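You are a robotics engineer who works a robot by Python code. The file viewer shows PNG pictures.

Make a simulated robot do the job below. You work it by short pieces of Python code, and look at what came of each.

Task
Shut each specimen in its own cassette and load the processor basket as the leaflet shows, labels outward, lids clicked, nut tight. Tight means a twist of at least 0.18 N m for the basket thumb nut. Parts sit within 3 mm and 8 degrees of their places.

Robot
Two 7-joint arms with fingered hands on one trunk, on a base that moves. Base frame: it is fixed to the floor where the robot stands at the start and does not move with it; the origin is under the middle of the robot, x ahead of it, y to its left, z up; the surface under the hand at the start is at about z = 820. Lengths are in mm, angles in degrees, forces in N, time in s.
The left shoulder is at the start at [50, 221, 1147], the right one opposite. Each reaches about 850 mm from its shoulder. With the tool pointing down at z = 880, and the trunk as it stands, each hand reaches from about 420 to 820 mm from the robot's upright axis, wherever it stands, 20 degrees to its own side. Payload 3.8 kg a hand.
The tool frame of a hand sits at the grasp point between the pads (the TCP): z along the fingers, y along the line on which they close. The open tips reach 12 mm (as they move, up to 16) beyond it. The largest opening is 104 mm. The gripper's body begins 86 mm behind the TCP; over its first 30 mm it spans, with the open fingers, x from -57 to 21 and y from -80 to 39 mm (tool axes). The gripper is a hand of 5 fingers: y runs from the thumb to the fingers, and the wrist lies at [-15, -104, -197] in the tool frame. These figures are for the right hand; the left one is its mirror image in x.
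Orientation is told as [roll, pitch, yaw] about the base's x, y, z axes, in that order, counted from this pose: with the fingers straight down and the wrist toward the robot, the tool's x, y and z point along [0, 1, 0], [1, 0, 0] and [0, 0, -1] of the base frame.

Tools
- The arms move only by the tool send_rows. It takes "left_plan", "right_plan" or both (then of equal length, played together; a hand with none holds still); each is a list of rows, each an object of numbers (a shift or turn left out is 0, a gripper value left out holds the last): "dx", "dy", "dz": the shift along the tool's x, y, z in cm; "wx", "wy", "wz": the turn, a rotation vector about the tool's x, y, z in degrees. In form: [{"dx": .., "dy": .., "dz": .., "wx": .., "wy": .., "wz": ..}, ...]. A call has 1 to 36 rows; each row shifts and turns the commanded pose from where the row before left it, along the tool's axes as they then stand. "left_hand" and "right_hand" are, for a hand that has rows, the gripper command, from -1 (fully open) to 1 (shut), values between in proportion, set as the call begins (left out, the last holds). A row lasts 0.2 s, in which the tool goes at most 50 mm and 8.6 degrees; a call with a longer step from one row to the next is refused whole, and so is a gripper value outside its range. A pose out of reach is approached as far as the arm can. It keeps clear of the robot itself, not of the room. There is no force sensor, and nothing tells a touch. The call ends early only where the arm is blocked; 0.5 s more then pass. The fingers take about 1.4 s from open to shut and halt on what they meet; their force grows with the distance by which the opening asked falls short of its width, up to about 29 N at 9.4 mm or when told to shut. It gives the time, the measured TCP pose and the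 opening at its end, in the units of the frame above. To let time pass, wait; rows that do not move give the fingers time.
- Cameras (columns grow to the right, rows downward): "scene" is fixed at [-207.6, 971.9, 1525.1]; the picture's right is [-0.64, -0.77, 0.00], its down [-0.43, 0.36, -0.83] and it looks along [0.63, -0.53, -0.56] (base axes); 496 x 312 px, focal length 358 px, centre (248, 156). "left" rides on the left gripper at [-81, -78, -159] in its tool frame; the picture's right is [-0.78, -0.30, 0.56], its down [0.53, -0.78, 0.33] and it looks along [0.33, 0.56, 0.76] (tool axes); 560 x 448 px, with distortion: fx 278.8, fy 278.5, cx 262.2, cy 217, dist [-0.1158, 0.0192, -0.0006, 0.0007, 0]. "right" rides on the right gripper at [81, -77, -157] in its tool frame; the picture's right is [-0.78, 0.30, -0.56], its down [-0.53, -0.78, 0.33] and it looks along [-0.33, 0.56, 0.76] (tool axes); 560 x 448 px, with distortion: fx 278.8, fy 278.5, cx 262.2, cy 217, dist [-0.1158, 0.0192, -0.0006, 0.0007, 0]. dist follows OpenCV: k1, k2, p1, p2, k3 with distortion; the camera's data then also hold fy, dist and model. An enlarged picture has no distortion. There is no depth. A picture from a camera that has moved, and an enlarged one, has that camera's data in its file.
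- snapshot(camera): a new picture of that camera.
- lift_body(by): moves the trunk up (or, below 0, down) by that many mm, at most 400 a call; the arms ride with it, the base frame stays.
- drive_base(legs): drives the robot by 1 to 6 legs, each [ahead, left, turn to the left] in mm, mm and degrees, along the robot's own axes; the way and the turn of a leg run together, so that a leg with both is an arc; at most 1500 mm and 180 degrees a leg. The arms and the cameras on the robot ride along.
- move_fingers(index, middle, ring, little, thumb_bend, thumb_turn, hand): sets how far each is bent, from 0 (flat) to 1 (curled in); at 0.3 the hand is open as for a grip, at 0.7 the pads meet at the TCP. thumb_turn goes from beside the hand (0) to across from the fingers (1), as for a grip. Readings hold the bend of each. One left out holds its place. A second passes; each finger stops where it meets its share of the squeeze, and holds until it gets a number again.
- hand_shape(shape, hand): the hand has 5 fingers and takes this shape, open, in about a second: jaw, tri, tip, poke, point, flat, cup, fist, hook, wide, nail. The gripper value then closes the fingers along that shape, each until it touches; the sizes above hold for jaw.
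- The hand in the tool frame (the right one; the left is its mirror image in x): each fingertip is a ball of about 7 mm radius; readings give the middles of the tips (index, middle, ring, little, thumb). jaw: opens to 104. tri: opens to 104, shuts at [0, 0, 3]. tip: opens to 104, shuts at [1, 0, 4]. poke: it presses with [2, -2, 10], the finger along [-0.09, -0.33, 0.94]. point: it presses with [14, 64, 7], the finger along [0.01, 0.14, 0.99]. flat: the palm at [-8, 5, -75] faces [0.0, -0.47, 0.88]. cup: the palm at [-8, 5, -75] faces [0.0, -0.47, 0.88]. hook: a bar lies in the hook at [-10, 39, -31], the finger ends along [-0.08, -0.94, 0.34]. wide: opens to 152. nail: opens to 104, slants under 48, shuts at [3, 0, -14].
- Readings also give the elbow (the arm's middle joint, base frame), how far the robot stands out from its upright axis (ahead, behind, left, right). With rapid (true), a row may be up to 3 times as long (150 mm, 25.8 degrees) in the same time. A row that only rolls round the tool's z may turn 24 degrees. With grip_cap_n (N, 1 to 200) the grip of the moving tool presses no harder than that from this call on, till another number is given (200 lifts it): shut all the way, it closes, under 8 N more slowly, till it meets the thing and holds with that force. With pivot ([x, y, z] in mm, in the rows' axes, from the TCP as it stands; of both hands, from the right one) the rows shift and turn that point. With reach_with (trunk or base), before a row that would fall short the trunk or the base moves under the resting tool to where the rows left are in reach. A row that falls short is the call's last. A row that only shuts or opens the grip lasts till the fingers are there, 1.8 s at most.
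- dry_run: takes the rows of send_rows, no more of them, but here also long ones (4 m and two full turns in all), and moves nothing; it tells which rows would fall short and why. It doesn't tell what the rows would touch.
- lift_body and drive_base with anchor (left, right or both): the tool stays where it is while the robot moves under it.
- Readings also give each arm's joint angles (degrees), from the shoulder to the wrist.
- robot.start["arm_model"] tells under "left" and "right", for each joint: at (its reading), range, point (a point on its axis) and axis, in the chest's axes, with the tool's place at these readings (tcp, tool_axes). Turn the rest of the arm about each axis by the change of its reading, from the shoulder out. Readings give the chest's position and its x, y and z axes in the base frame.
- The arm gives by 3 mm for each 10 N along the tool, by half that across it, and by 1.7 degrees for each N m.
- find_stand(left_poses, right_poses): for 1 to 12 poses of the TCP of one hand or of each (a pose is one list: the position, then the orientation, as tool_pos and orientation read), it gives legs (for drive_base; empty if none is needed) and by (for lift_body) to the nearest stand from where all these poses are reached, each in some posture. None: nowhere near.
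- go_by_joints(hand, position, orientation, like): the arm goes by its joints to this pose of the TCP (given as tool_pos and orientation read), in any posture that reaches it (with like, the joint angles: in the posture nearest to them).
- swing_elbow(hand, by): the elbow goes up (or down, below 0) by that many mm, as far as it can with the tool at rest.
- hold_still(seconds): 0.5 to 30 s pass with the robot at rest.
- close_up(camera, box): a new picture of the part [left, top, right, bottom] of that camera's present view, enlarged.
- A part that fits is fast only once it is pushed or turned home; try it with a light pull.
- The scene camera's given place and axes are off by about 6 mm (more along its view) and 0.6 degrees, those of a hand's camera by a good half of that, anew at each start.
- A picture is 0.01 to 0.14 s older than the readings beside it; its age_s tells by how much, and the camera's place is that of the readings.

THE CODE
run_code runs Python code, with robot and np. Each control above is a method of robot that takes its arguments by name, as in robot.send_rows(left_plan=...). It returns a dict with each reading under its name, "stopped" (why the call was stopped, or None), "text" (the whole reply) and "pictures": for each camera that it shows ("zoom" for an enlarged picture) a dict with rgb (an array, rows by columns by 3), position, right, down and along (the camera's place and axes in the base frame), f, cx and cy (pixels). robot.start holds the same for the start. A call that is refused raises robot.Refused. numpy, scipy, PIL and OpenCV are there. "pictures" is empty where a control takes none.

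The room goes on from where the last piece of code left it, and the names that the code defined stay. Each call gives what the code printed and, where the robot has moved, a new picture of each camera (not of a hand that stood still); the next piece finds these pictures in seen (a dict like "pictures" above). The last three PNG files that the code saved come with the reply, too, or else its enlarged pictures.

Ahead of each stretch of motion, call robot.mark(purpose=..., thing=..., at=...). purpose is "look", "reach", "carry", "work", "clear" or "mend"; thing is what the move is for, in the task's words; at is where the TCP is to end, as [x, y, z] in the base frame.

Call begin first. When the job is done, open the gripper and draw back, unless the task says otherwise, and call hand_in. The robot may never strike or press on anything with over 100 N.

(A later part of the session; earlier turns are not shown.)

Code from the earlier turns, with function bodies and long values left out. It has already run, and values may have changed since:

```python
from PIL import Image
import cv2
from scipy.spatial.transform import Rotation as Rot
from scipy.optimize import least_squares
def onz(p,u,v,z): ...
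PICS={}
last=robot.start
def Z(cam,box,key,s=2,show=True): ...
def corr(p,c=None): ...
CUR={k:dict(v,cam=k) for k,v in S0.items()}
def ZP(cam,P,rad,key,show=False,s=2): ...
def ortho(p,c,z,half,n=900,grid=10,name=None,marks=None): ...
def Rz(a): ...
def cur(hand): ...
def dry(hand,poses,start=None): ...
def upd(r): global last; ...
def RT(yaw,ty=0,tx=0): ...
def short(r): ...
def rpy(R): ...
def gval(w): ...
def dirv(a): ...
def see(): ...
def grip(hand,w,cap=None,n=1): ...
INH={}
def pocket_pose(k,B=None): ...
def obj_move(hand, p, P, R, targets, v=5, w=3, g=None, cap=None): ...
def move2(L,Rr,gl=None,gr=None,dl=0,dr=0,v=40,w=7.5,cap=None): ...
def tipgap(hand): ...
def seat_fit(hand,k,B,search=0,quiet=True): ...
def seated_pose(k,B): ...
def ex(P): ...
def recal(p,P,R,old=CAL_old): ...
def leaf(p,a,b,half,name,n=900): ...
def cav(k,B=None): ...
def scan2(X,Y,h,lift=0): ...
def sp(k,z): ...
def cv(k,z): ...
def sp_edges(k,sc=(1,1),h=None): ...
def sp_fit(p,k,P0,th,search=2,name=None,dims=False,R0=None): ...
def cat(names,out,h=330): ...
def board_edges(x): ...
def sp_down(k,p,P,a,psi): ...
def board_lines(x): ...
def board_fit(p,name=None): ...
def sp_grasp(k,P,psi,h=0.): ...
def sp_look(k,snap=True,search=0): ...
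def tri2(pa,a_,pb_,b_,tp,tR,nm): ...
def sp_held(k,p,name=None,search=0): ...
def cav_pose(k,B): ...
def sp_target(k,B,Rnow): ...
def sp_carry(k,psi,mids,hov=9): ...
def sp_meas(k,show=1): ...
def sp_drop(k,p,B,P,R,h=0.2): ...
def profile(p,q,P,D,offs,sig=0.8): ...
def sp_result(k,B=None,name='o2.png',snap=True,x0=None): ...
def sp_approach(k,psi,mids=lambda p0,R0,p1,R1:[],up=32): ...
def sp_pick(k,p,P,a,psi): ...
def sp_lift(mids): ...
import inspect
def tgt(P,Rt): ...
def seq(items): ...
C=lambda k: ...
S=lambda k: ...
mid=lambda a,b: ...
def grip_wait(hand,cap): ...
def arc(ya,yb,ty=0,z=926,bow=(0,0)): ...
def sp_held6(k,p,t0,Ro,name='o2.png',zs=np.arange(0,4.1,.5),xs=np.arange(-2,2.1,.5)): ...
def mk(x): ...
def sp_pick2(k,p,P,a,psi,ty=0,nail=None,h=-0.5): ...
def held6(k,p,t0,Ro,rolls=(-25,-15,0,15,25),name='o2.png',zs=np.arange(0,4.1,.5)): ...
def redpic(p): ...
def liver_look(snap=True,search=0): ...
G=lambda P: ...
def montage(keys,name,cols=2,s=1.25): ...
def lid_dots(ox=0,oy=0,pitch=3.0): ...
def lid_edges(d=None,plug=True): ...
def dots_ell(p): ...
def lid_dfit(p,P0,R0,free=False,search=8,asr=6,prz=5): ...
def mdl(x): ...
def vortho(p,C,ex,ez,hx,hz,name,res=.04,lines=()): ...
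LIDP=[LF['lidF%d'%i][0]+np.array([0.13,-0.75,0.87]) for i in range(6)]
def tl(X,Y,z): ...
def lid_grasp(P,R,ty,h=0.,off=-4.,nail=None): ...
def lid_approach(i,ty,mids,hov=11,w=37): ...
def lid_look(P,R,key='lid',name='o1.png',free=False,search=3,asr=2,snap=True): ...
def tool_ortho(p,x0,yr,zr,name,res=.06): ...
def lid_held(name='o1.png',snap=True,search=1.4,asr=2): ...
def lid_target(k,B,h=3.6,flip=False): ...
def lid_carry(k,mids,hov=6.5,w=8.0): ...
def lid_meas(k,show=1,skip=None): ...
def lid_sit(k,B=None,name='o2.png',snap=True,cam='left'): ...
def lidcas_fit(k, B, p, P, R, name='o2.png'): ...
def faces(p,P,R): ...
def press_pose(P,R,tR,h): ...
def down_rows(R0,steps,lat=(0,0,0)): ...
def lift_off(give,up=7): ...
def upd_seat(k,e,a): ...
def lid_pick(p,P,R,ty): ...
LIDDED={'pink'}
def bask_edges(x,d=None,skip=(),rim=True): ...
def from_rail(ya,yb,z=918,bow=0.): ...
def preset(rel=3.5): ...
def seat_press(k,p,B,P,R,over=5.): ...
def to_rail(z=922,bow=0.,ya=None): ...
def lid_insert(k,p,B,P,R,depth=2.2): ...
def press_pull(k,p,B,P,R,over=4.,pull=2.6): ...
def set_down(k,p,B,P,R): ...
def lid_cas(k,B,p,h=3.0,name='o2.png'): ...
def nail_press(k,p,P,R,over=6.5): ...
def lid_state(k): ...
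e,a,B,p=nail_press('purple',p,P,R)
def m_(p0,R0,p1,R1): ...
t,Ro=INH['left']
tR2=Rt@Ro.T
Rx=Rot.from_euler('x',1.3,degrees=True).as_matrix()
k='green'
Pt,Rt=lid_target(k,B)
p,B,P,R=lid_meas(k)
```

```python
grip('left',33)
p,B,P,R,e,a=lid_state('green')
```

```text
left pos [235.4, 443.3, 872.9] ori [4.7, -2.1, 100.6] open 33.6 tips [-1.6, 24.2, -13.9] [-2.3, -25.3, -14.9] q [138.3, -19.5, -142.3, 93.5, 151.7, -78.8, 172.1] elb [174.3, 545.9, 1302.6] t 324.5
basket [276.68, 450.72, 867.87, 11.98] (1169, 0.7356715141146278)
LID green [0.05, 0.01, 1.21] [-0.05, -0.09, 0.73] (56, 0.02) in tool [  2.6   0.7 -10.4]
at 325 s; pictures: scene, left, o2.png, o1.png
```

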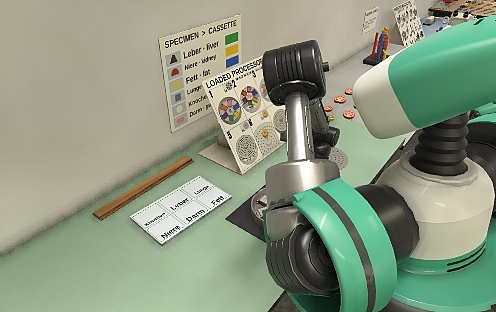

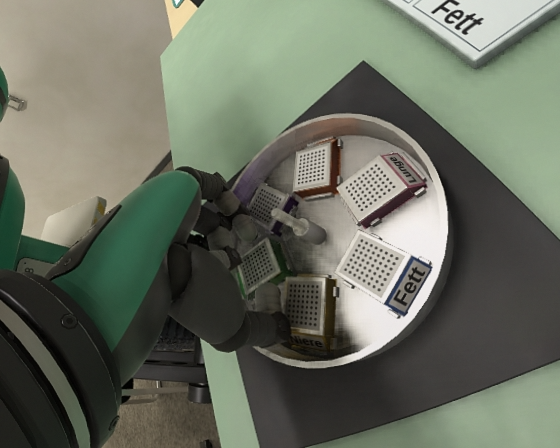

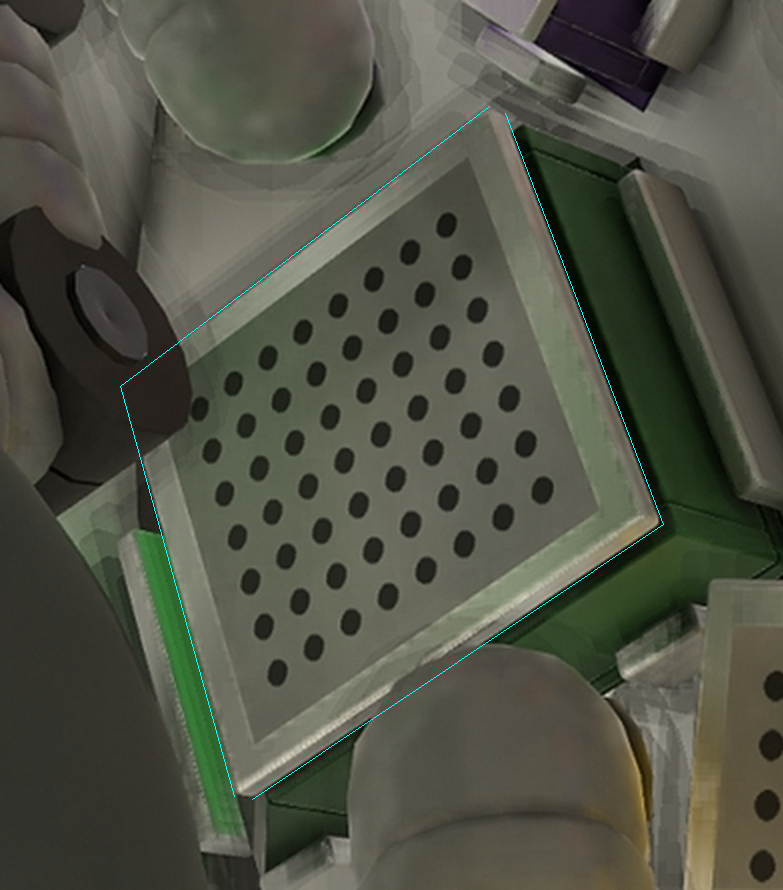

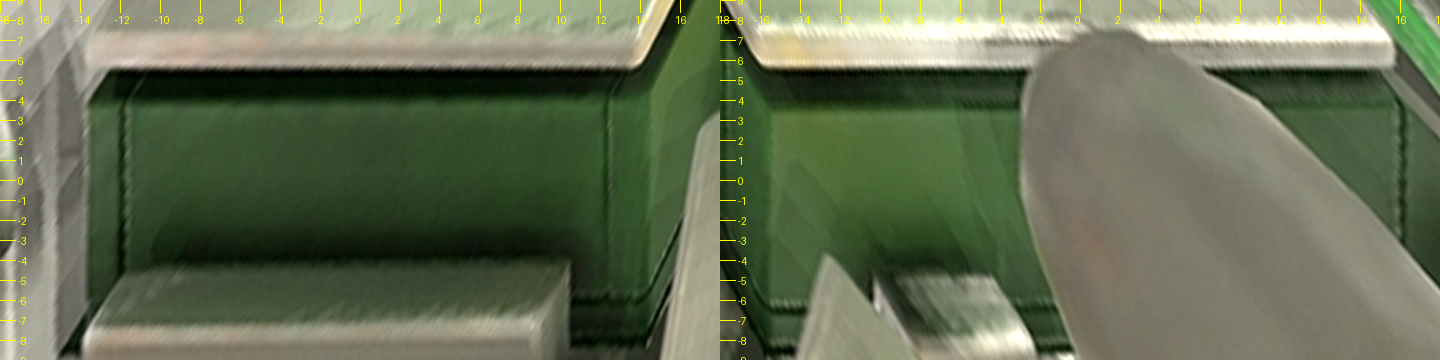

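```python
src=inspect.getsource(nail_press).replace('RT(yawof(R)-90,2)','RT(100.,4.5)').replace('def nail_press','def nail_press_g'); exec(src)
gR=RT(100.,4.5); print(short(dry('left',[(press_pose(P,R,gR,3),gR),(press_pose(P,R,gR,-9),gR)])))
d=dry('left',[(press_pose(P,R,gR,3),gR),(press_pose(P,R,gR,-9),gR)])
if 'every row' in d['text']: e,a,B,p=nail_press_g('green',p,P,R)
```

```text
every row is in reach
rows 3
left pos [229.8, 443.8, 880.1] ori [4.6, 0.1, 100.0] open 33.8 tips [-1.6, 24.2, -13.9] [-2.3, -25.3, -14.9] q [140.5, -17.9, -140.7, 96.9, 151.3, -76.4, 172.6] elb [174.2, 556.1, 1313.2] t 325.6
lid [232.99, 442.31, 881.93] [-0.03, 0.02, -167.79] (55, 0.03) in tool [-4.04, -0.69, -5.41]
to contact [ 1.2 -0.2 -2.4]
left pos [230.5, 442.3, 881.9] ori [4.6, 0.1, 100.0] open 12.1 tips [-2.6, 13.8, -12.9] [-2.4, -13.9, -15.6] q [140.6, -17.5, -140.5, 96.9, 151.0, -76.9, 172.6] elb [176.5, 558.2, 1317.1] t 328.7
basket [277.34, 451.63, 868.14, 11.71] (1319, 0.7073540561031084)
LID green [-0.29, 0.02, -0.11] [-0.03, -0.13, 0.06] (39, 0.04)
at 329 s; pictures: scene, left, o2.png, o1.png
```

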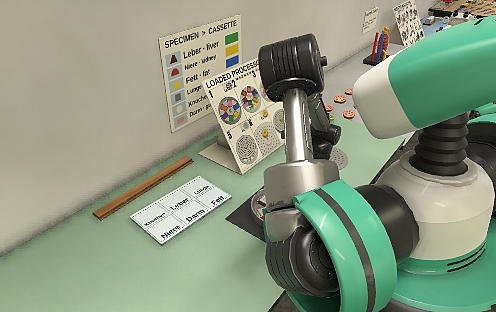

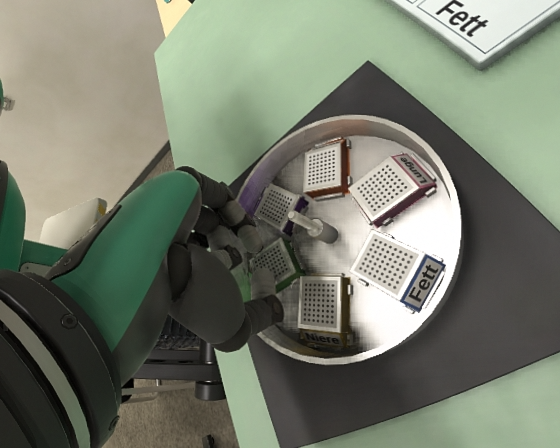

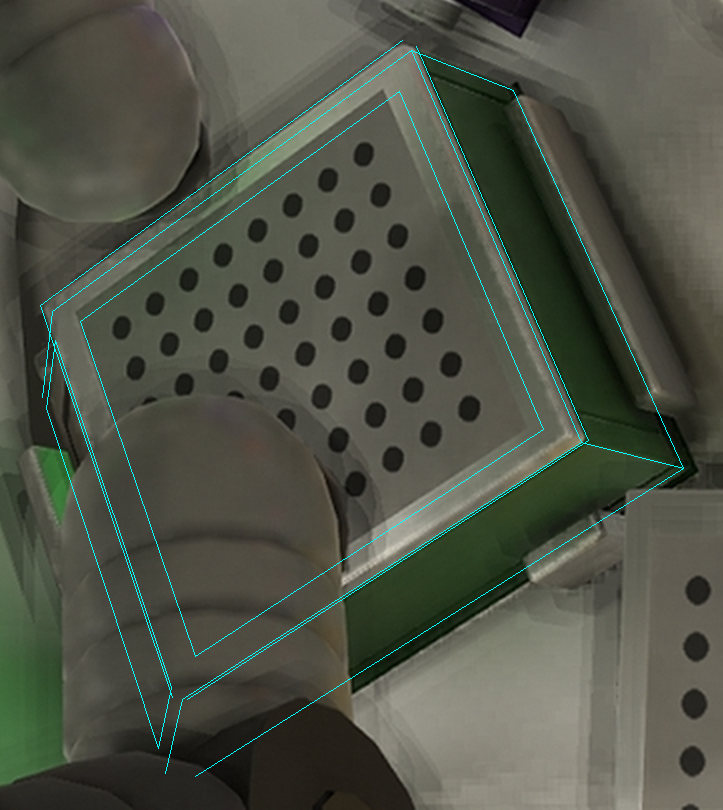

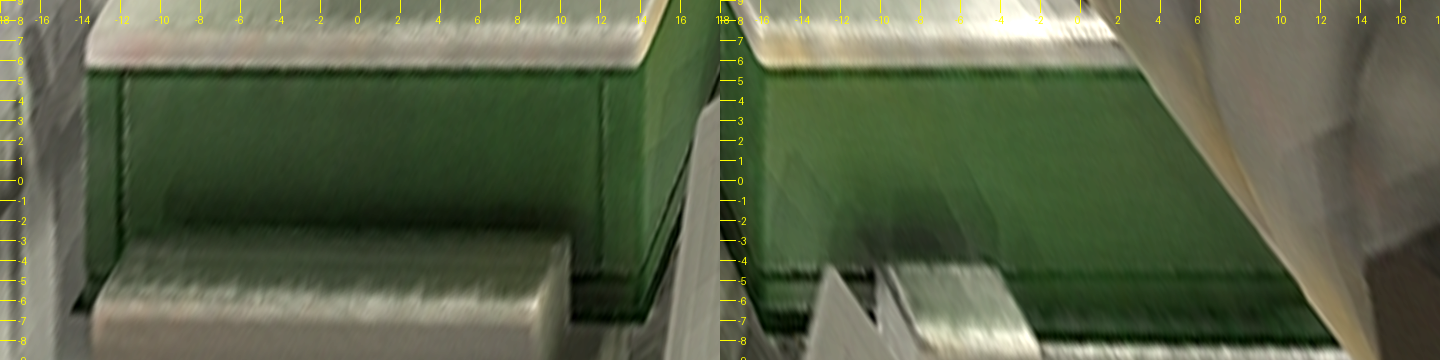

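```python
upd_seat('green',e,a); LIDDED.add('green'); BUSY=None
for k in ('pink','blue','yellow','green','purple','orange'):
    Pt,Rt=lid_target(k,B,1.6); pz=ZP('left',Pt,19,'tmp'); P_,R_,inf=lid_dfit(pz,Pt,Rt,free=True,search=1.4,asr=2); Pp,Rp=pocket_pose(k,B)
    print(k,np.round(Rp.T@(P_-Pp)-[-4.5,0,13.32],2),np.round(Rot.from_matrix(Rp.T@R_).as_euler('xyz',degrees=True),2),inf)
see(); Image.fromarray(CUR['right']['rgb']).resize((1120,896),Image.LANCZOS).save('o1.png')
pc=ZP('right',[369,158,870],85,'R30c'); pn=ZP('right',[519.5,-62,868],22,'R30n'); pcs=ZP('scene',[369,158,870],85,'S30c'); pns=ZP('scene',[519.5,-62,868],22,'S30n')
montage(['R30c','R30n'],'o2.png'); montage(['S30c','S30n','R2c'],'o3.png')
print([k for k in PICS if k[0] in 'RS'])
```

```text
pink [ 0.5 -0.3  0.1] [-0.   0.   1.1] (56, 0.02)
blue [0.6 0.6 0. ] [-0.1  0.1  0.4] (48, 0.02)
yellow [ 0.6 -0.2 -0.1] [-0.1  0.   0.1] (54, 0.02)
green [-0.1 -0.3 -0.1] [-0.  -0.1 -0.5] (39, 0.04)
purple [-0.2 -0.7 -0.1] [ 0.1 -0.1 -0.1] (56, 0.03)
orange [0.7 0.5 0. ] [ 0.1  0.1 -0.6] (56, 0.02)
['R0a', 'S0a', 'S0b', 'S0c', 'S0d', 'Sbask', 'Sspec', 'Sb2', 'R1a', 'R1b', 'R2a', 'R2g', 'R2o', 'R2y', 'R2c', 'R3g', 'R3f', 'R3a', 'R3i', 'R4g', 'R4a', 'R5g', 'R6g', 'R7g', 'S7g', 'R7b', 'R7h', 'R8b', 'R8h', 'R9b', 'R9h', 'Scpurple', 'Scblue', 'R10y', 'R30c', 'R30n', 'S30c', 'S30n']
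at 329 s; pictures: o1.png, o2.png, o3.png
```

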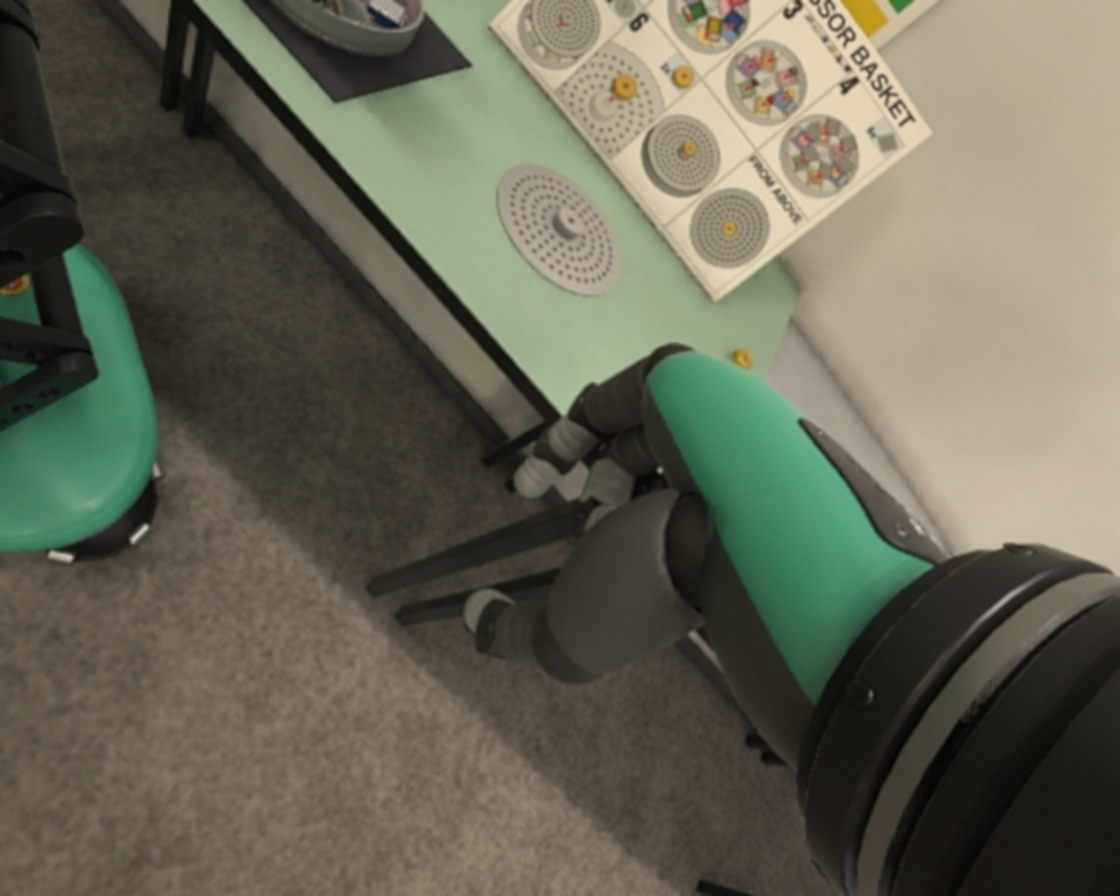

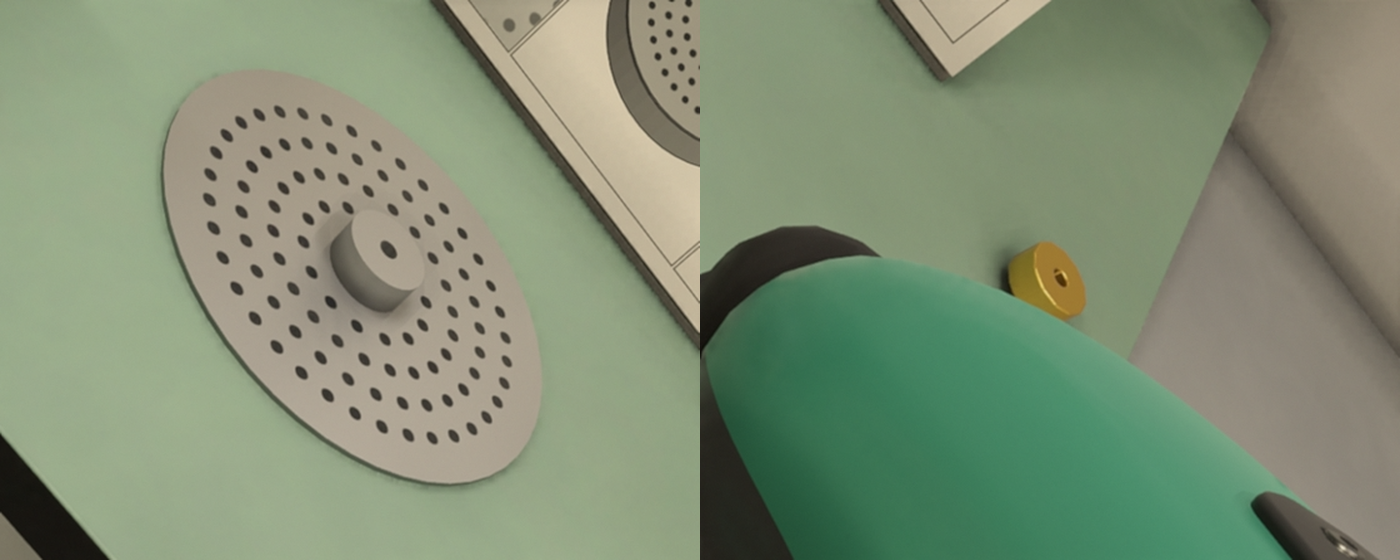

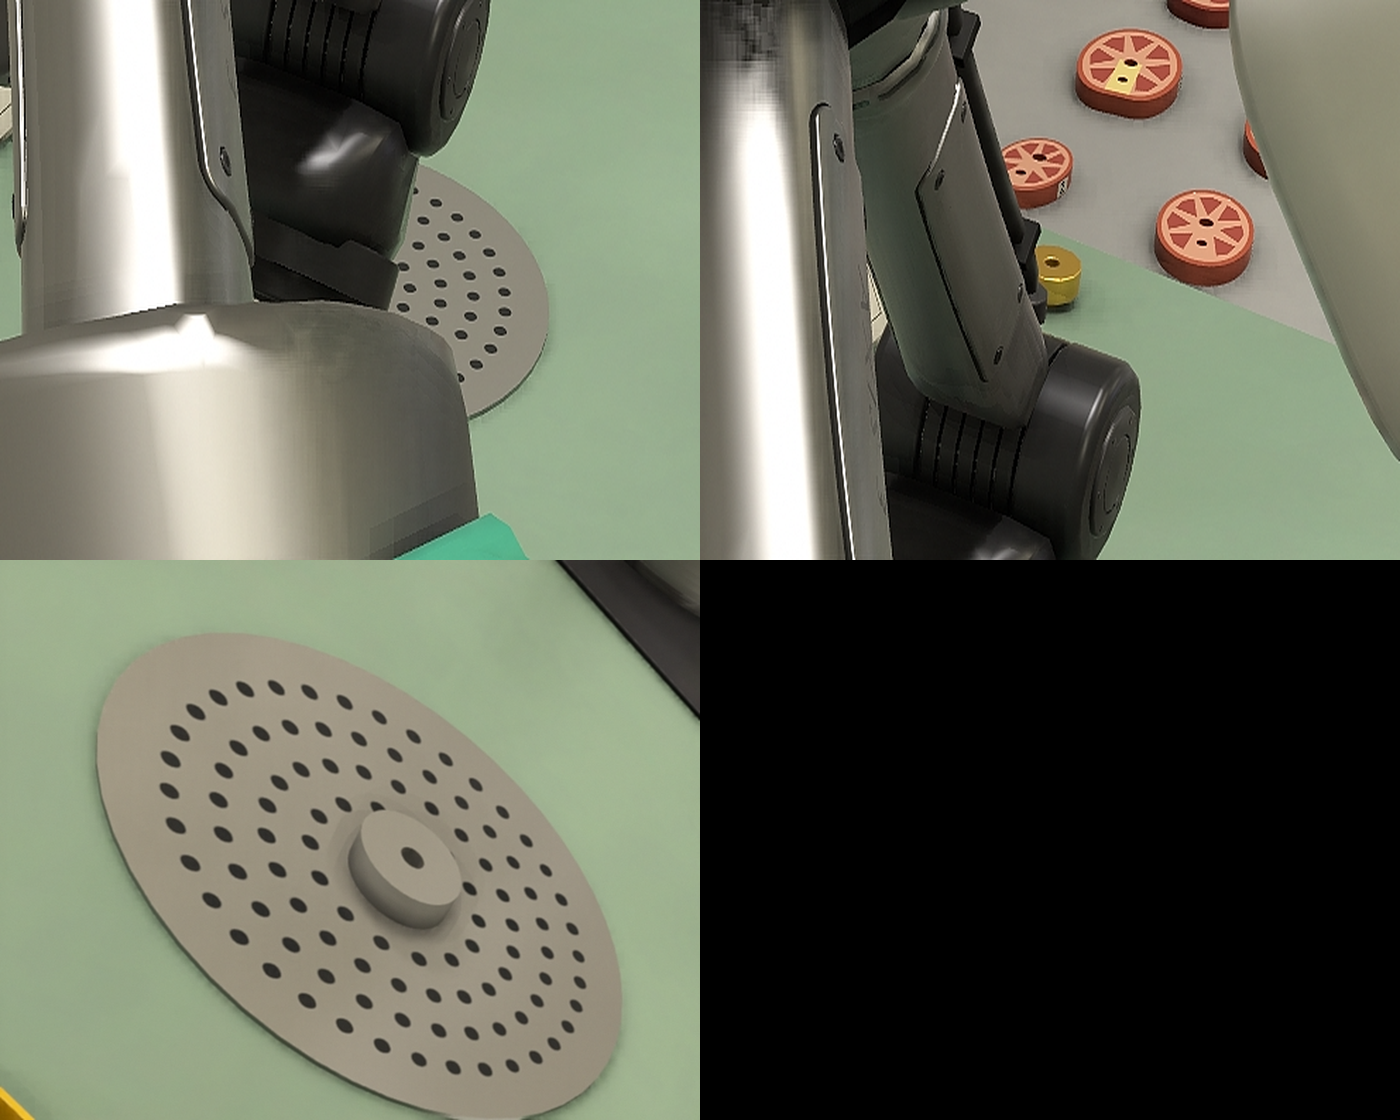

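```python
Z('right',[245,0,345,80],'lf56',show=False); Z('right',[305,50,405,140],'lf78',show=False)
ims=[np.array(Image.fromarray(PICS[k]['rgb']).resize((PICS[k]['rgb'].shape[1]*2,PICS[k]['rgb'].shape[0]*2),Image.LANCZOS).rotate(50,Image.BICUBIC,expand=True)) for k in ('lf56','lf78')]
Image.fromarray(ims[0]).save('o1.png'); Image.fromarray(ims[1]).save('o2.png')
montage(['S0a','S0b','S0c','S0d'],'o3.png')
```

```text
at 329 s; pictures: o1.png, o2.png, o3.png
```

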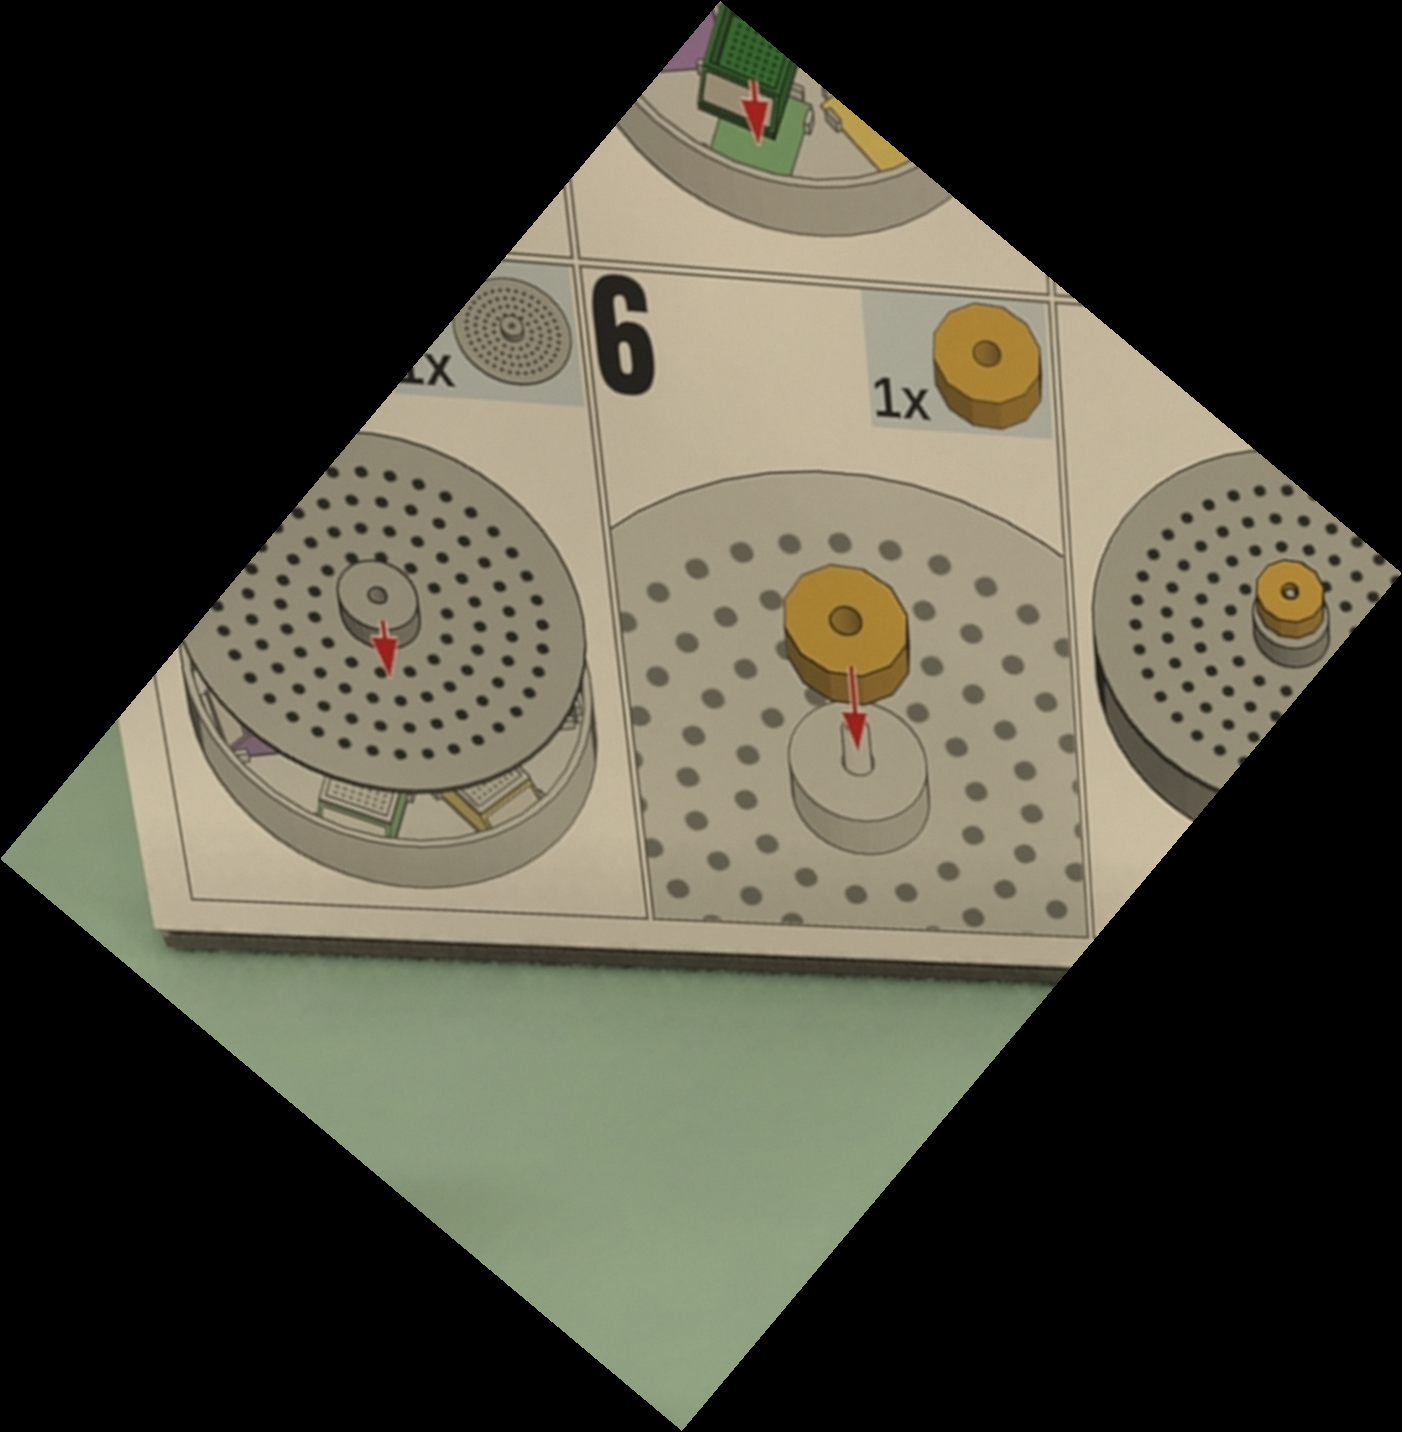

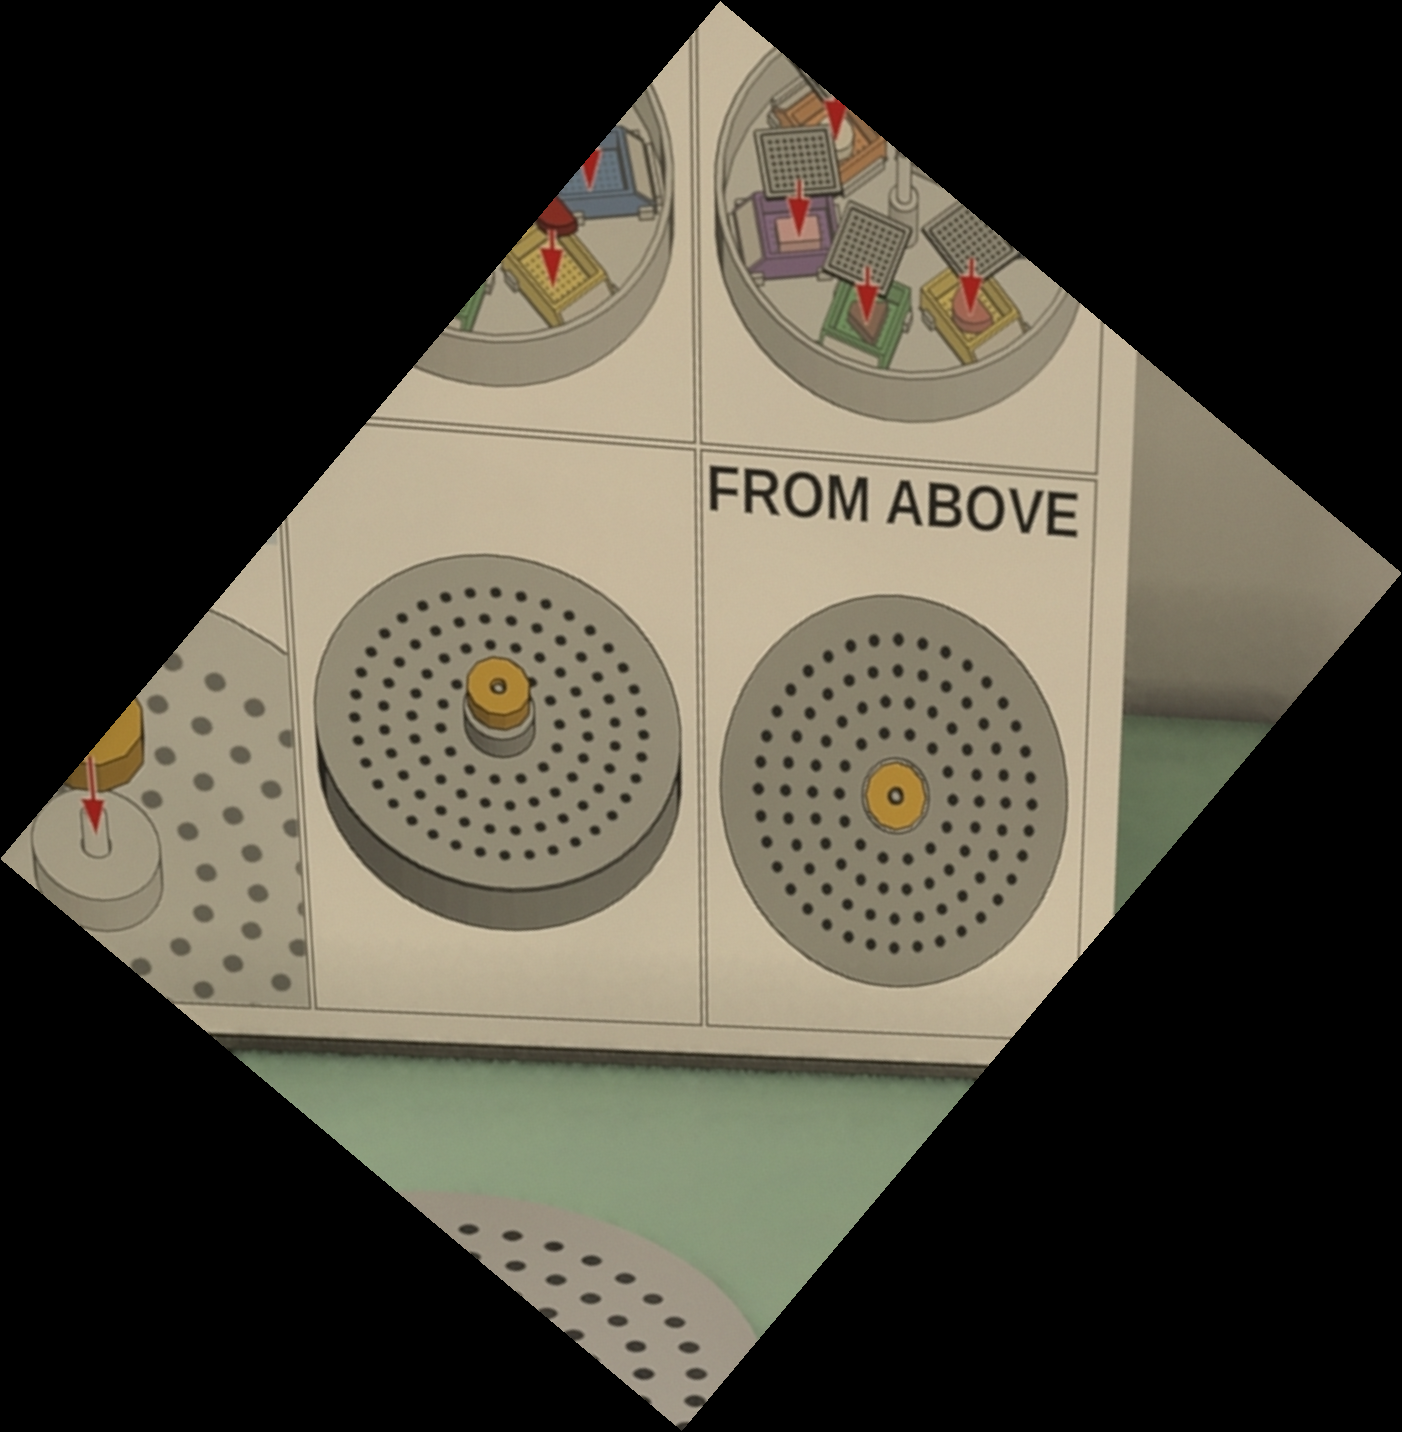

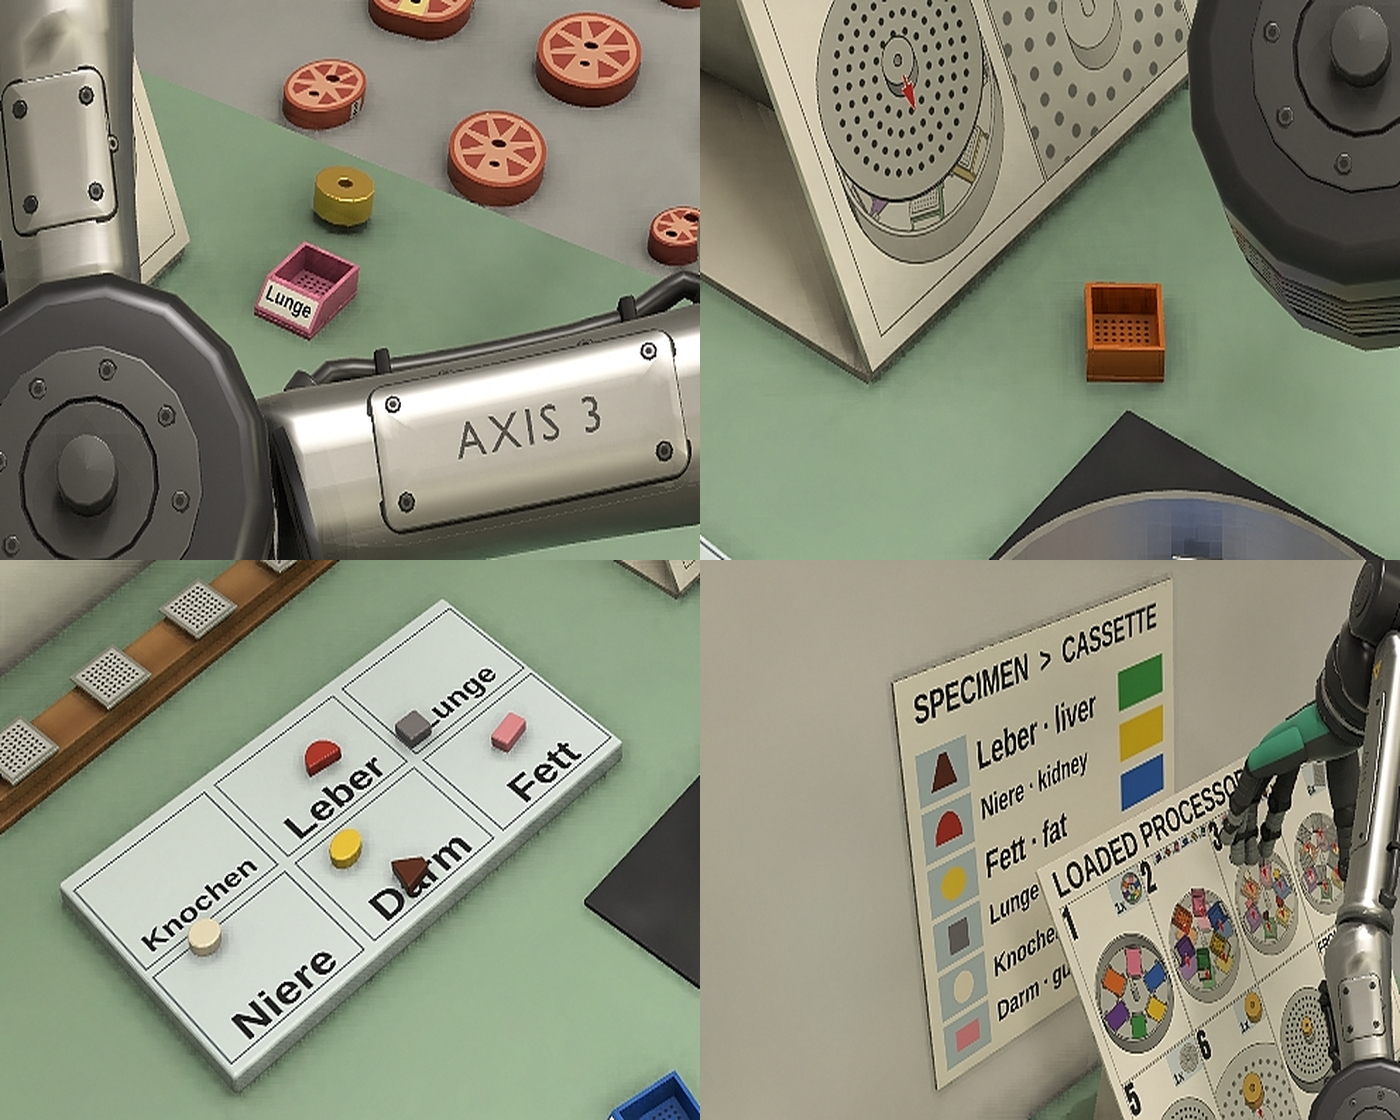

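```python
def dots_any(p,amax=400,k=25,thr=.3,bgmin=150):
    g=p['rgb'].astype(np.float32).sum(2); bg=cv2.morphologyEx(g,cv2.MORPH_CLOSE,np.ones((k,k),np.uint8)); d=(bg-g)/(bg+1)
    n,lab,st,cen=cv2.connectedComponentsWithStats((d>thr).astype(np.uint8)); out=[]
    for i in range(1,n):
        if 8<=st[i,4]<=amax and max(st[i,2],st[i,3])<=k+3 and st[i,4]>.5*st[i,2]*st[i,3] and bg[int(cen[i,1]),int(cen[i,0])]>bgmin:
            x0,y0,w,h=st[i,:4]; sl=(slice(max(y0-1,0),y0+h+1),slice(max(x0-1,0),x0+w+1)); wt=np.clip(d[sl]-.2,0,.3)*cv2.dilate((lab[sl]==i).astype(np.uint8),np.ones((3,3),np.uint8))
            yy,xx=np.mgrid[sl[0].start:sl[0].start+wt.shape[0],sl[1].start:sl[1].start+wt.shape[1]]; out.append(((wt*xx).sum()/wt.sum()+.5,(wt*yy).sum()/wt.sum()+.5))
    return np.array(out).reshape(-1,2)
CW={}
for key in ('R30c','R2c'):
    p=PICS[key]; q=corr(p); D=dots_any(p,k=17); W=np.array([onz(q,u,v,862.5)[:2] for u,v in D]); c=np.array([369.,158.]); W=W[np.linalg.norm(W-c,axis=1)<72]
    for it in range(4):
        r=np.linalg.norm(W-c,axis=1); o=W[r>56]; s=least_squares(lambda x:np.linalg.norm(o-x[:2],axis=1)-x[2],[*c,62],loss='soft_l1',f_scale=.3); c=s.x[:2]
    r=np.linalg.norm(W-c,axis=1); an=np.degrees(np.arctan2(*(W-c).T[::-1])); print(key,c,s.x[2],len(W)); CW[key]=(c,r,an)
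    for lo,hi in ((18,31),(31,44),(44,56),(56,70)):
        m=(r>lo)&(r<hi); a_=np.sort(an[m]); print('  ',m.sum(),round(np.median(r[m]),2),round(r[m].std(),2),round(360/np.median(np.diff(a_)),2),np.round(a_[np.abs(a_-11)<25],1))
ortho(PICS['R30c'],CW['R30c'][0],862.5,85,n=850,name='o1.png'); ortho(PICS['R2c'],CW['R2c'][0],876.5,30,n=600,grid=5,name='o2.png'); ortho(PICS['R30c'],CW['R30c'][0],876.5,30,n=600,grid=5,name='o3.png');
```

```text
R30c [370.6 157.3] 61.51065232385938 98
   12 25.47 1.9 14.02 [16.5]
   22 37.52 0.05 22.04 [-3.2 13.1 29.3]
   28 49.52 0.07 28.02 [-12.6   0.2  13.1  25.9]
   36 61.48 0.08 36.02 [-6.9  3.1 13.  23.1 33. ]
R2c [370.4 157.2] 61.259678427146135 99
   12 25.4 0.18 14.08 [-12.5  13.1]
   22 37.37 0.03 22.04 [-3.2 13.1 29.3]
   28 49.3 0.03 28.02 [-12.7   0.2  13.1  25.9]
   36 61.26 0.04 36.03 [-6.9  3.1 13.1 23.1 33. ]
at 329 s; pictures: o1.png, o2.png, o3.png
```

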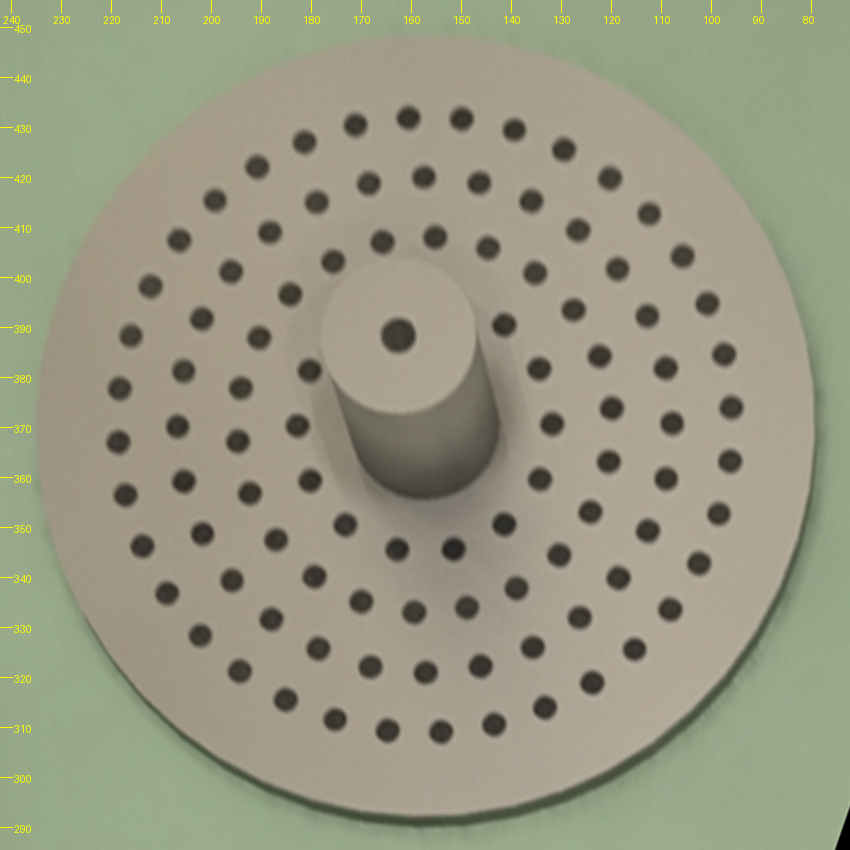

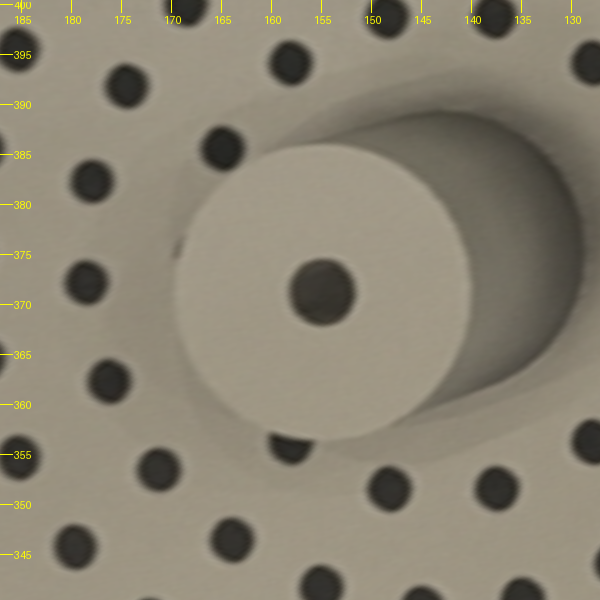

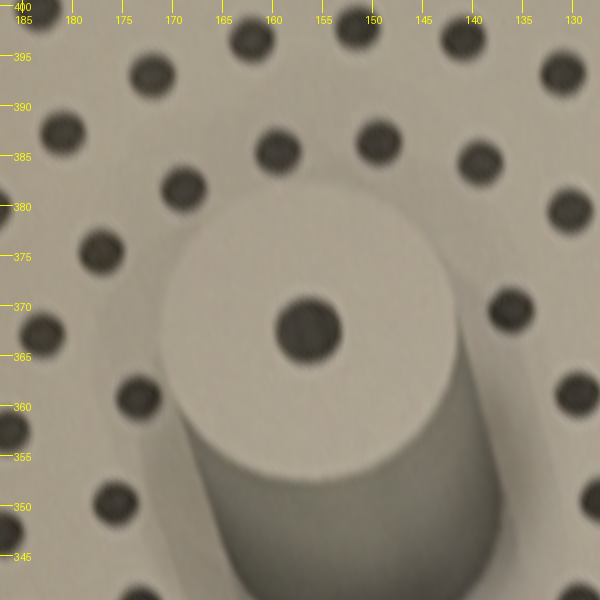

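```python
BK=np.array([277.5,450.6,868.3,11.7]); C0=np.array([BK[0],BK[1],0.])
COV=np.array([370.5,157.2,862.5]); NUT=np.array([519.5,-62,874.5])
def LH(phi,rho,z,tilt=45): 
    R=RT(phi-180,0,-tilt); return C0+rho*dirv(phi)+[0,0,z]-R@np.array([-2,-2,10.]),R
P_,R_=LH(90,72,892.4); print('wrist',P_+R_@np.array([15,-104,-197]),'z axis',R_[:,2])
p0,R0=cur('left')
for phi in (70,85,100,115,130):
    ps=[(p0+[0,0,45],R0),(np.array([250,520,950.]),RT(20,0,-5)),(LH(phi,150,935,30)[0],RT(phi-170,0,-25)),LH(phi,160,912),LH(phi,72,900),LH(phi,72,888)]
    print(phi,short(dry('left',ps)))
for psi in (-25,-10,10):
    print('cover',psi,short(dry('right',[(COV+[0,0,80],RT(psi)),(COV+[0,0,11],RT(psi)),(COV+[0,0,90],RT(psi))])))
for psi in (-60,-40,-25,-10):
    print('nut',psi,short(dry('right',[(COV+[0,0,80],RT(psi)),(NUT+[0,0,40],RT(psi)),(NUT+[0,0,-3],RT(psi))])))
```

```text
wrist [294.5 741.1 966.6] z axis [ 0.  -0.7 -0.7]
70 left hand would fall short: row 3, 4, 5, 6 (row 3: joint 4 at its end (1 is at the shoulder); short by 107.0 mm and 118.0 degrees; another posture of the arm reaches the last pose; with reach_with the robot looks for a place from which the rows are in reach)
85 left hand would fall short: row 3, 4, 5, 6 (row 3: joint 4 at its end (1 is at the shoulder); short by 91.0 mm and 103.0 degrees; another posture of the arm reaches the last pose; with reach_with the robot looks for a place from which the rows are in reach)
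100 left hand would fall short: row 3, 4, 5, 6 (row 3: joint 4 at its end (1 is at the shoulder); short by 80.0 mm and 89.0 degrees; another posture of the arm reaches the last pose; with reach_with the robot looks for a place from which the rows are in reach)
115 left hand would fall short: row 3, 4, 5, 6 (row 3: joint 4 at its end (1 is at the shoulder); short by 78.0 mm and 75.0 degrees; another posture of the arm reaches the last pose; with reach_with the robot looks for a place from which the rows are in reach)
130 left hand would fall short: row 3, 4, 5, 6 (row 3: joint 4 at its end (1 is at the shoulder); short by 83.0 mm and 61.0 degrees; the last pose is in reach with the trunk moved by 50.0 mm; with reach_with the robot looks for a place from which the rows are in reach)
cover -25 every row is in reach
cover -10 every row is in reach
cover 10 every row is in reach
nut -60 every row is in reach
nut -40 every row is in reach
nut -25 every row is in reach
nut -10 every row is in reach
at 329 s; pictures: scene
```

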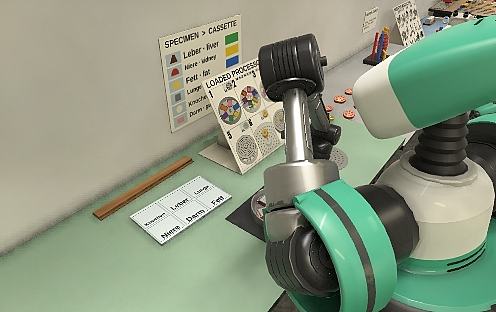

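```python
for phi in (55,70,85,100):
  for tilt in (40,):
    ps=[(p0+[0,0,45],R0),(np.array([330,540,935.]),RT(35)),(np.array([380,600,935.]),RT(-50,0,-8)),(LH(phi,160,935,25)[0],RT(phi-175,0,-25)),LH(phi,160,912,tilt),LH(phi,72,900,tilt),LH(phi,72,888,tilt)]
    P_,R_=LH(phi,72,892,tilt); w=P_+R_@np.array([15,-104,-197])
    print(phi,tilt,np.round(w),round(np.linalg.norm(w-[-9,723,1147])),short(dry('left',ps)))
```

```text
55 40 [454. 673. 985.] 493 every row is in reach
70 40 [390. 711. 985.] 431 every row is in reach
85 40 [319. 731. 985.] 366 left hand would fall short: row 5, 6, 7 (row 5: joint 5 at its end (1 is at the shoulder); short by 5.0 mm and 3.0 degrees; another posture of the arm reaches the last pose; with reach_with the robot looks for a place from which the rows are in reach)
100 40 [245. 732. 985.] 301 left hand would fall short: row 6, 7 (row 6: joint 3, 5 at its end (1 is at the shoulder); short by 30.0 mm and 0.0 degrees; another posture of the arm reaches the last pose; with reach_with the robot looks for a place from which the rows are in reach)
at 329 s; pictures: scene
```

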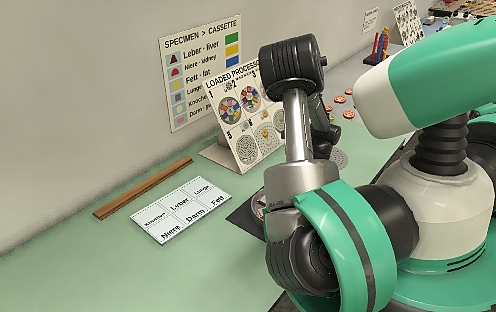

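```python
gp=COV+[0,0,11.8]
robot.mark(purpose='reach',thing='basket cover',at=[float(v) for v in gp])
upd(robot.hand_shape(shape='tri',hand='right')); print(last['right_fingertips'])
p0,R0=cur('left'); q0,S0=cur('right')
L=[(p0+[0,0,20],R0,14),(p0+[0,8,48],RT(92,3)),(np.array([320,535,936.]),RT(35)),(np.array([365,590,938.]),RT(-45,0,-10)),(LH(65,160,932,28)[0],RT(-100,0,-28)),LH(65,155,915,40)]
Rr=[(np.array([200,80,985.]),RT(8)),(gp+[-10,-3,60],RT(-10)),(gp+[0,0,22],RT(-10),20)]
move2(L,Rr,gr=gval(44),dr=8,w=8.0,cap=200)
print(last['right_fingertips'])
```

```text
[[7.9, 57.0, 3.2], [-7.9, 54.7, 3.8], [-25.4, -7.6, -55.0], [-36.2, -8.2, -62.2], [-0.1, -59.5, 1.5]]
rows 31
left pos [347.9, 596.0, 924.0] ori [0.5, -39.9, -115.6] open 12.0 tips [-3.4, 12.7, -13.2] [-3.4, -14.2, -14.8] q [80.7, 65.9, -90.4, 86.9, 163.3, -78.2, -104.8] elb [172.1, 926.5, 1104.8] t 336.4
right pos [370.4, 158.5, 897.4] ori [0.1, -0.1, -10.0] open 43.5 tips [8.8, 29.2, 4.0] [0.0, -30.9, 2.8] q [52.2, 58.5, -45.7, 113.2, 45.8, -73.4, 43.3] elb [-26.0, 13.9, 1042.4] t 336.4
[[8.8, 29.2, 4.0], [-8.9, 29.0, 3.9], [-25.3, -6.5, -55.5], [-36.5, -7.8, -60.7], [0.0, -30.9, 2.8]]
at 336 s; pictures: scene, right, left
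```

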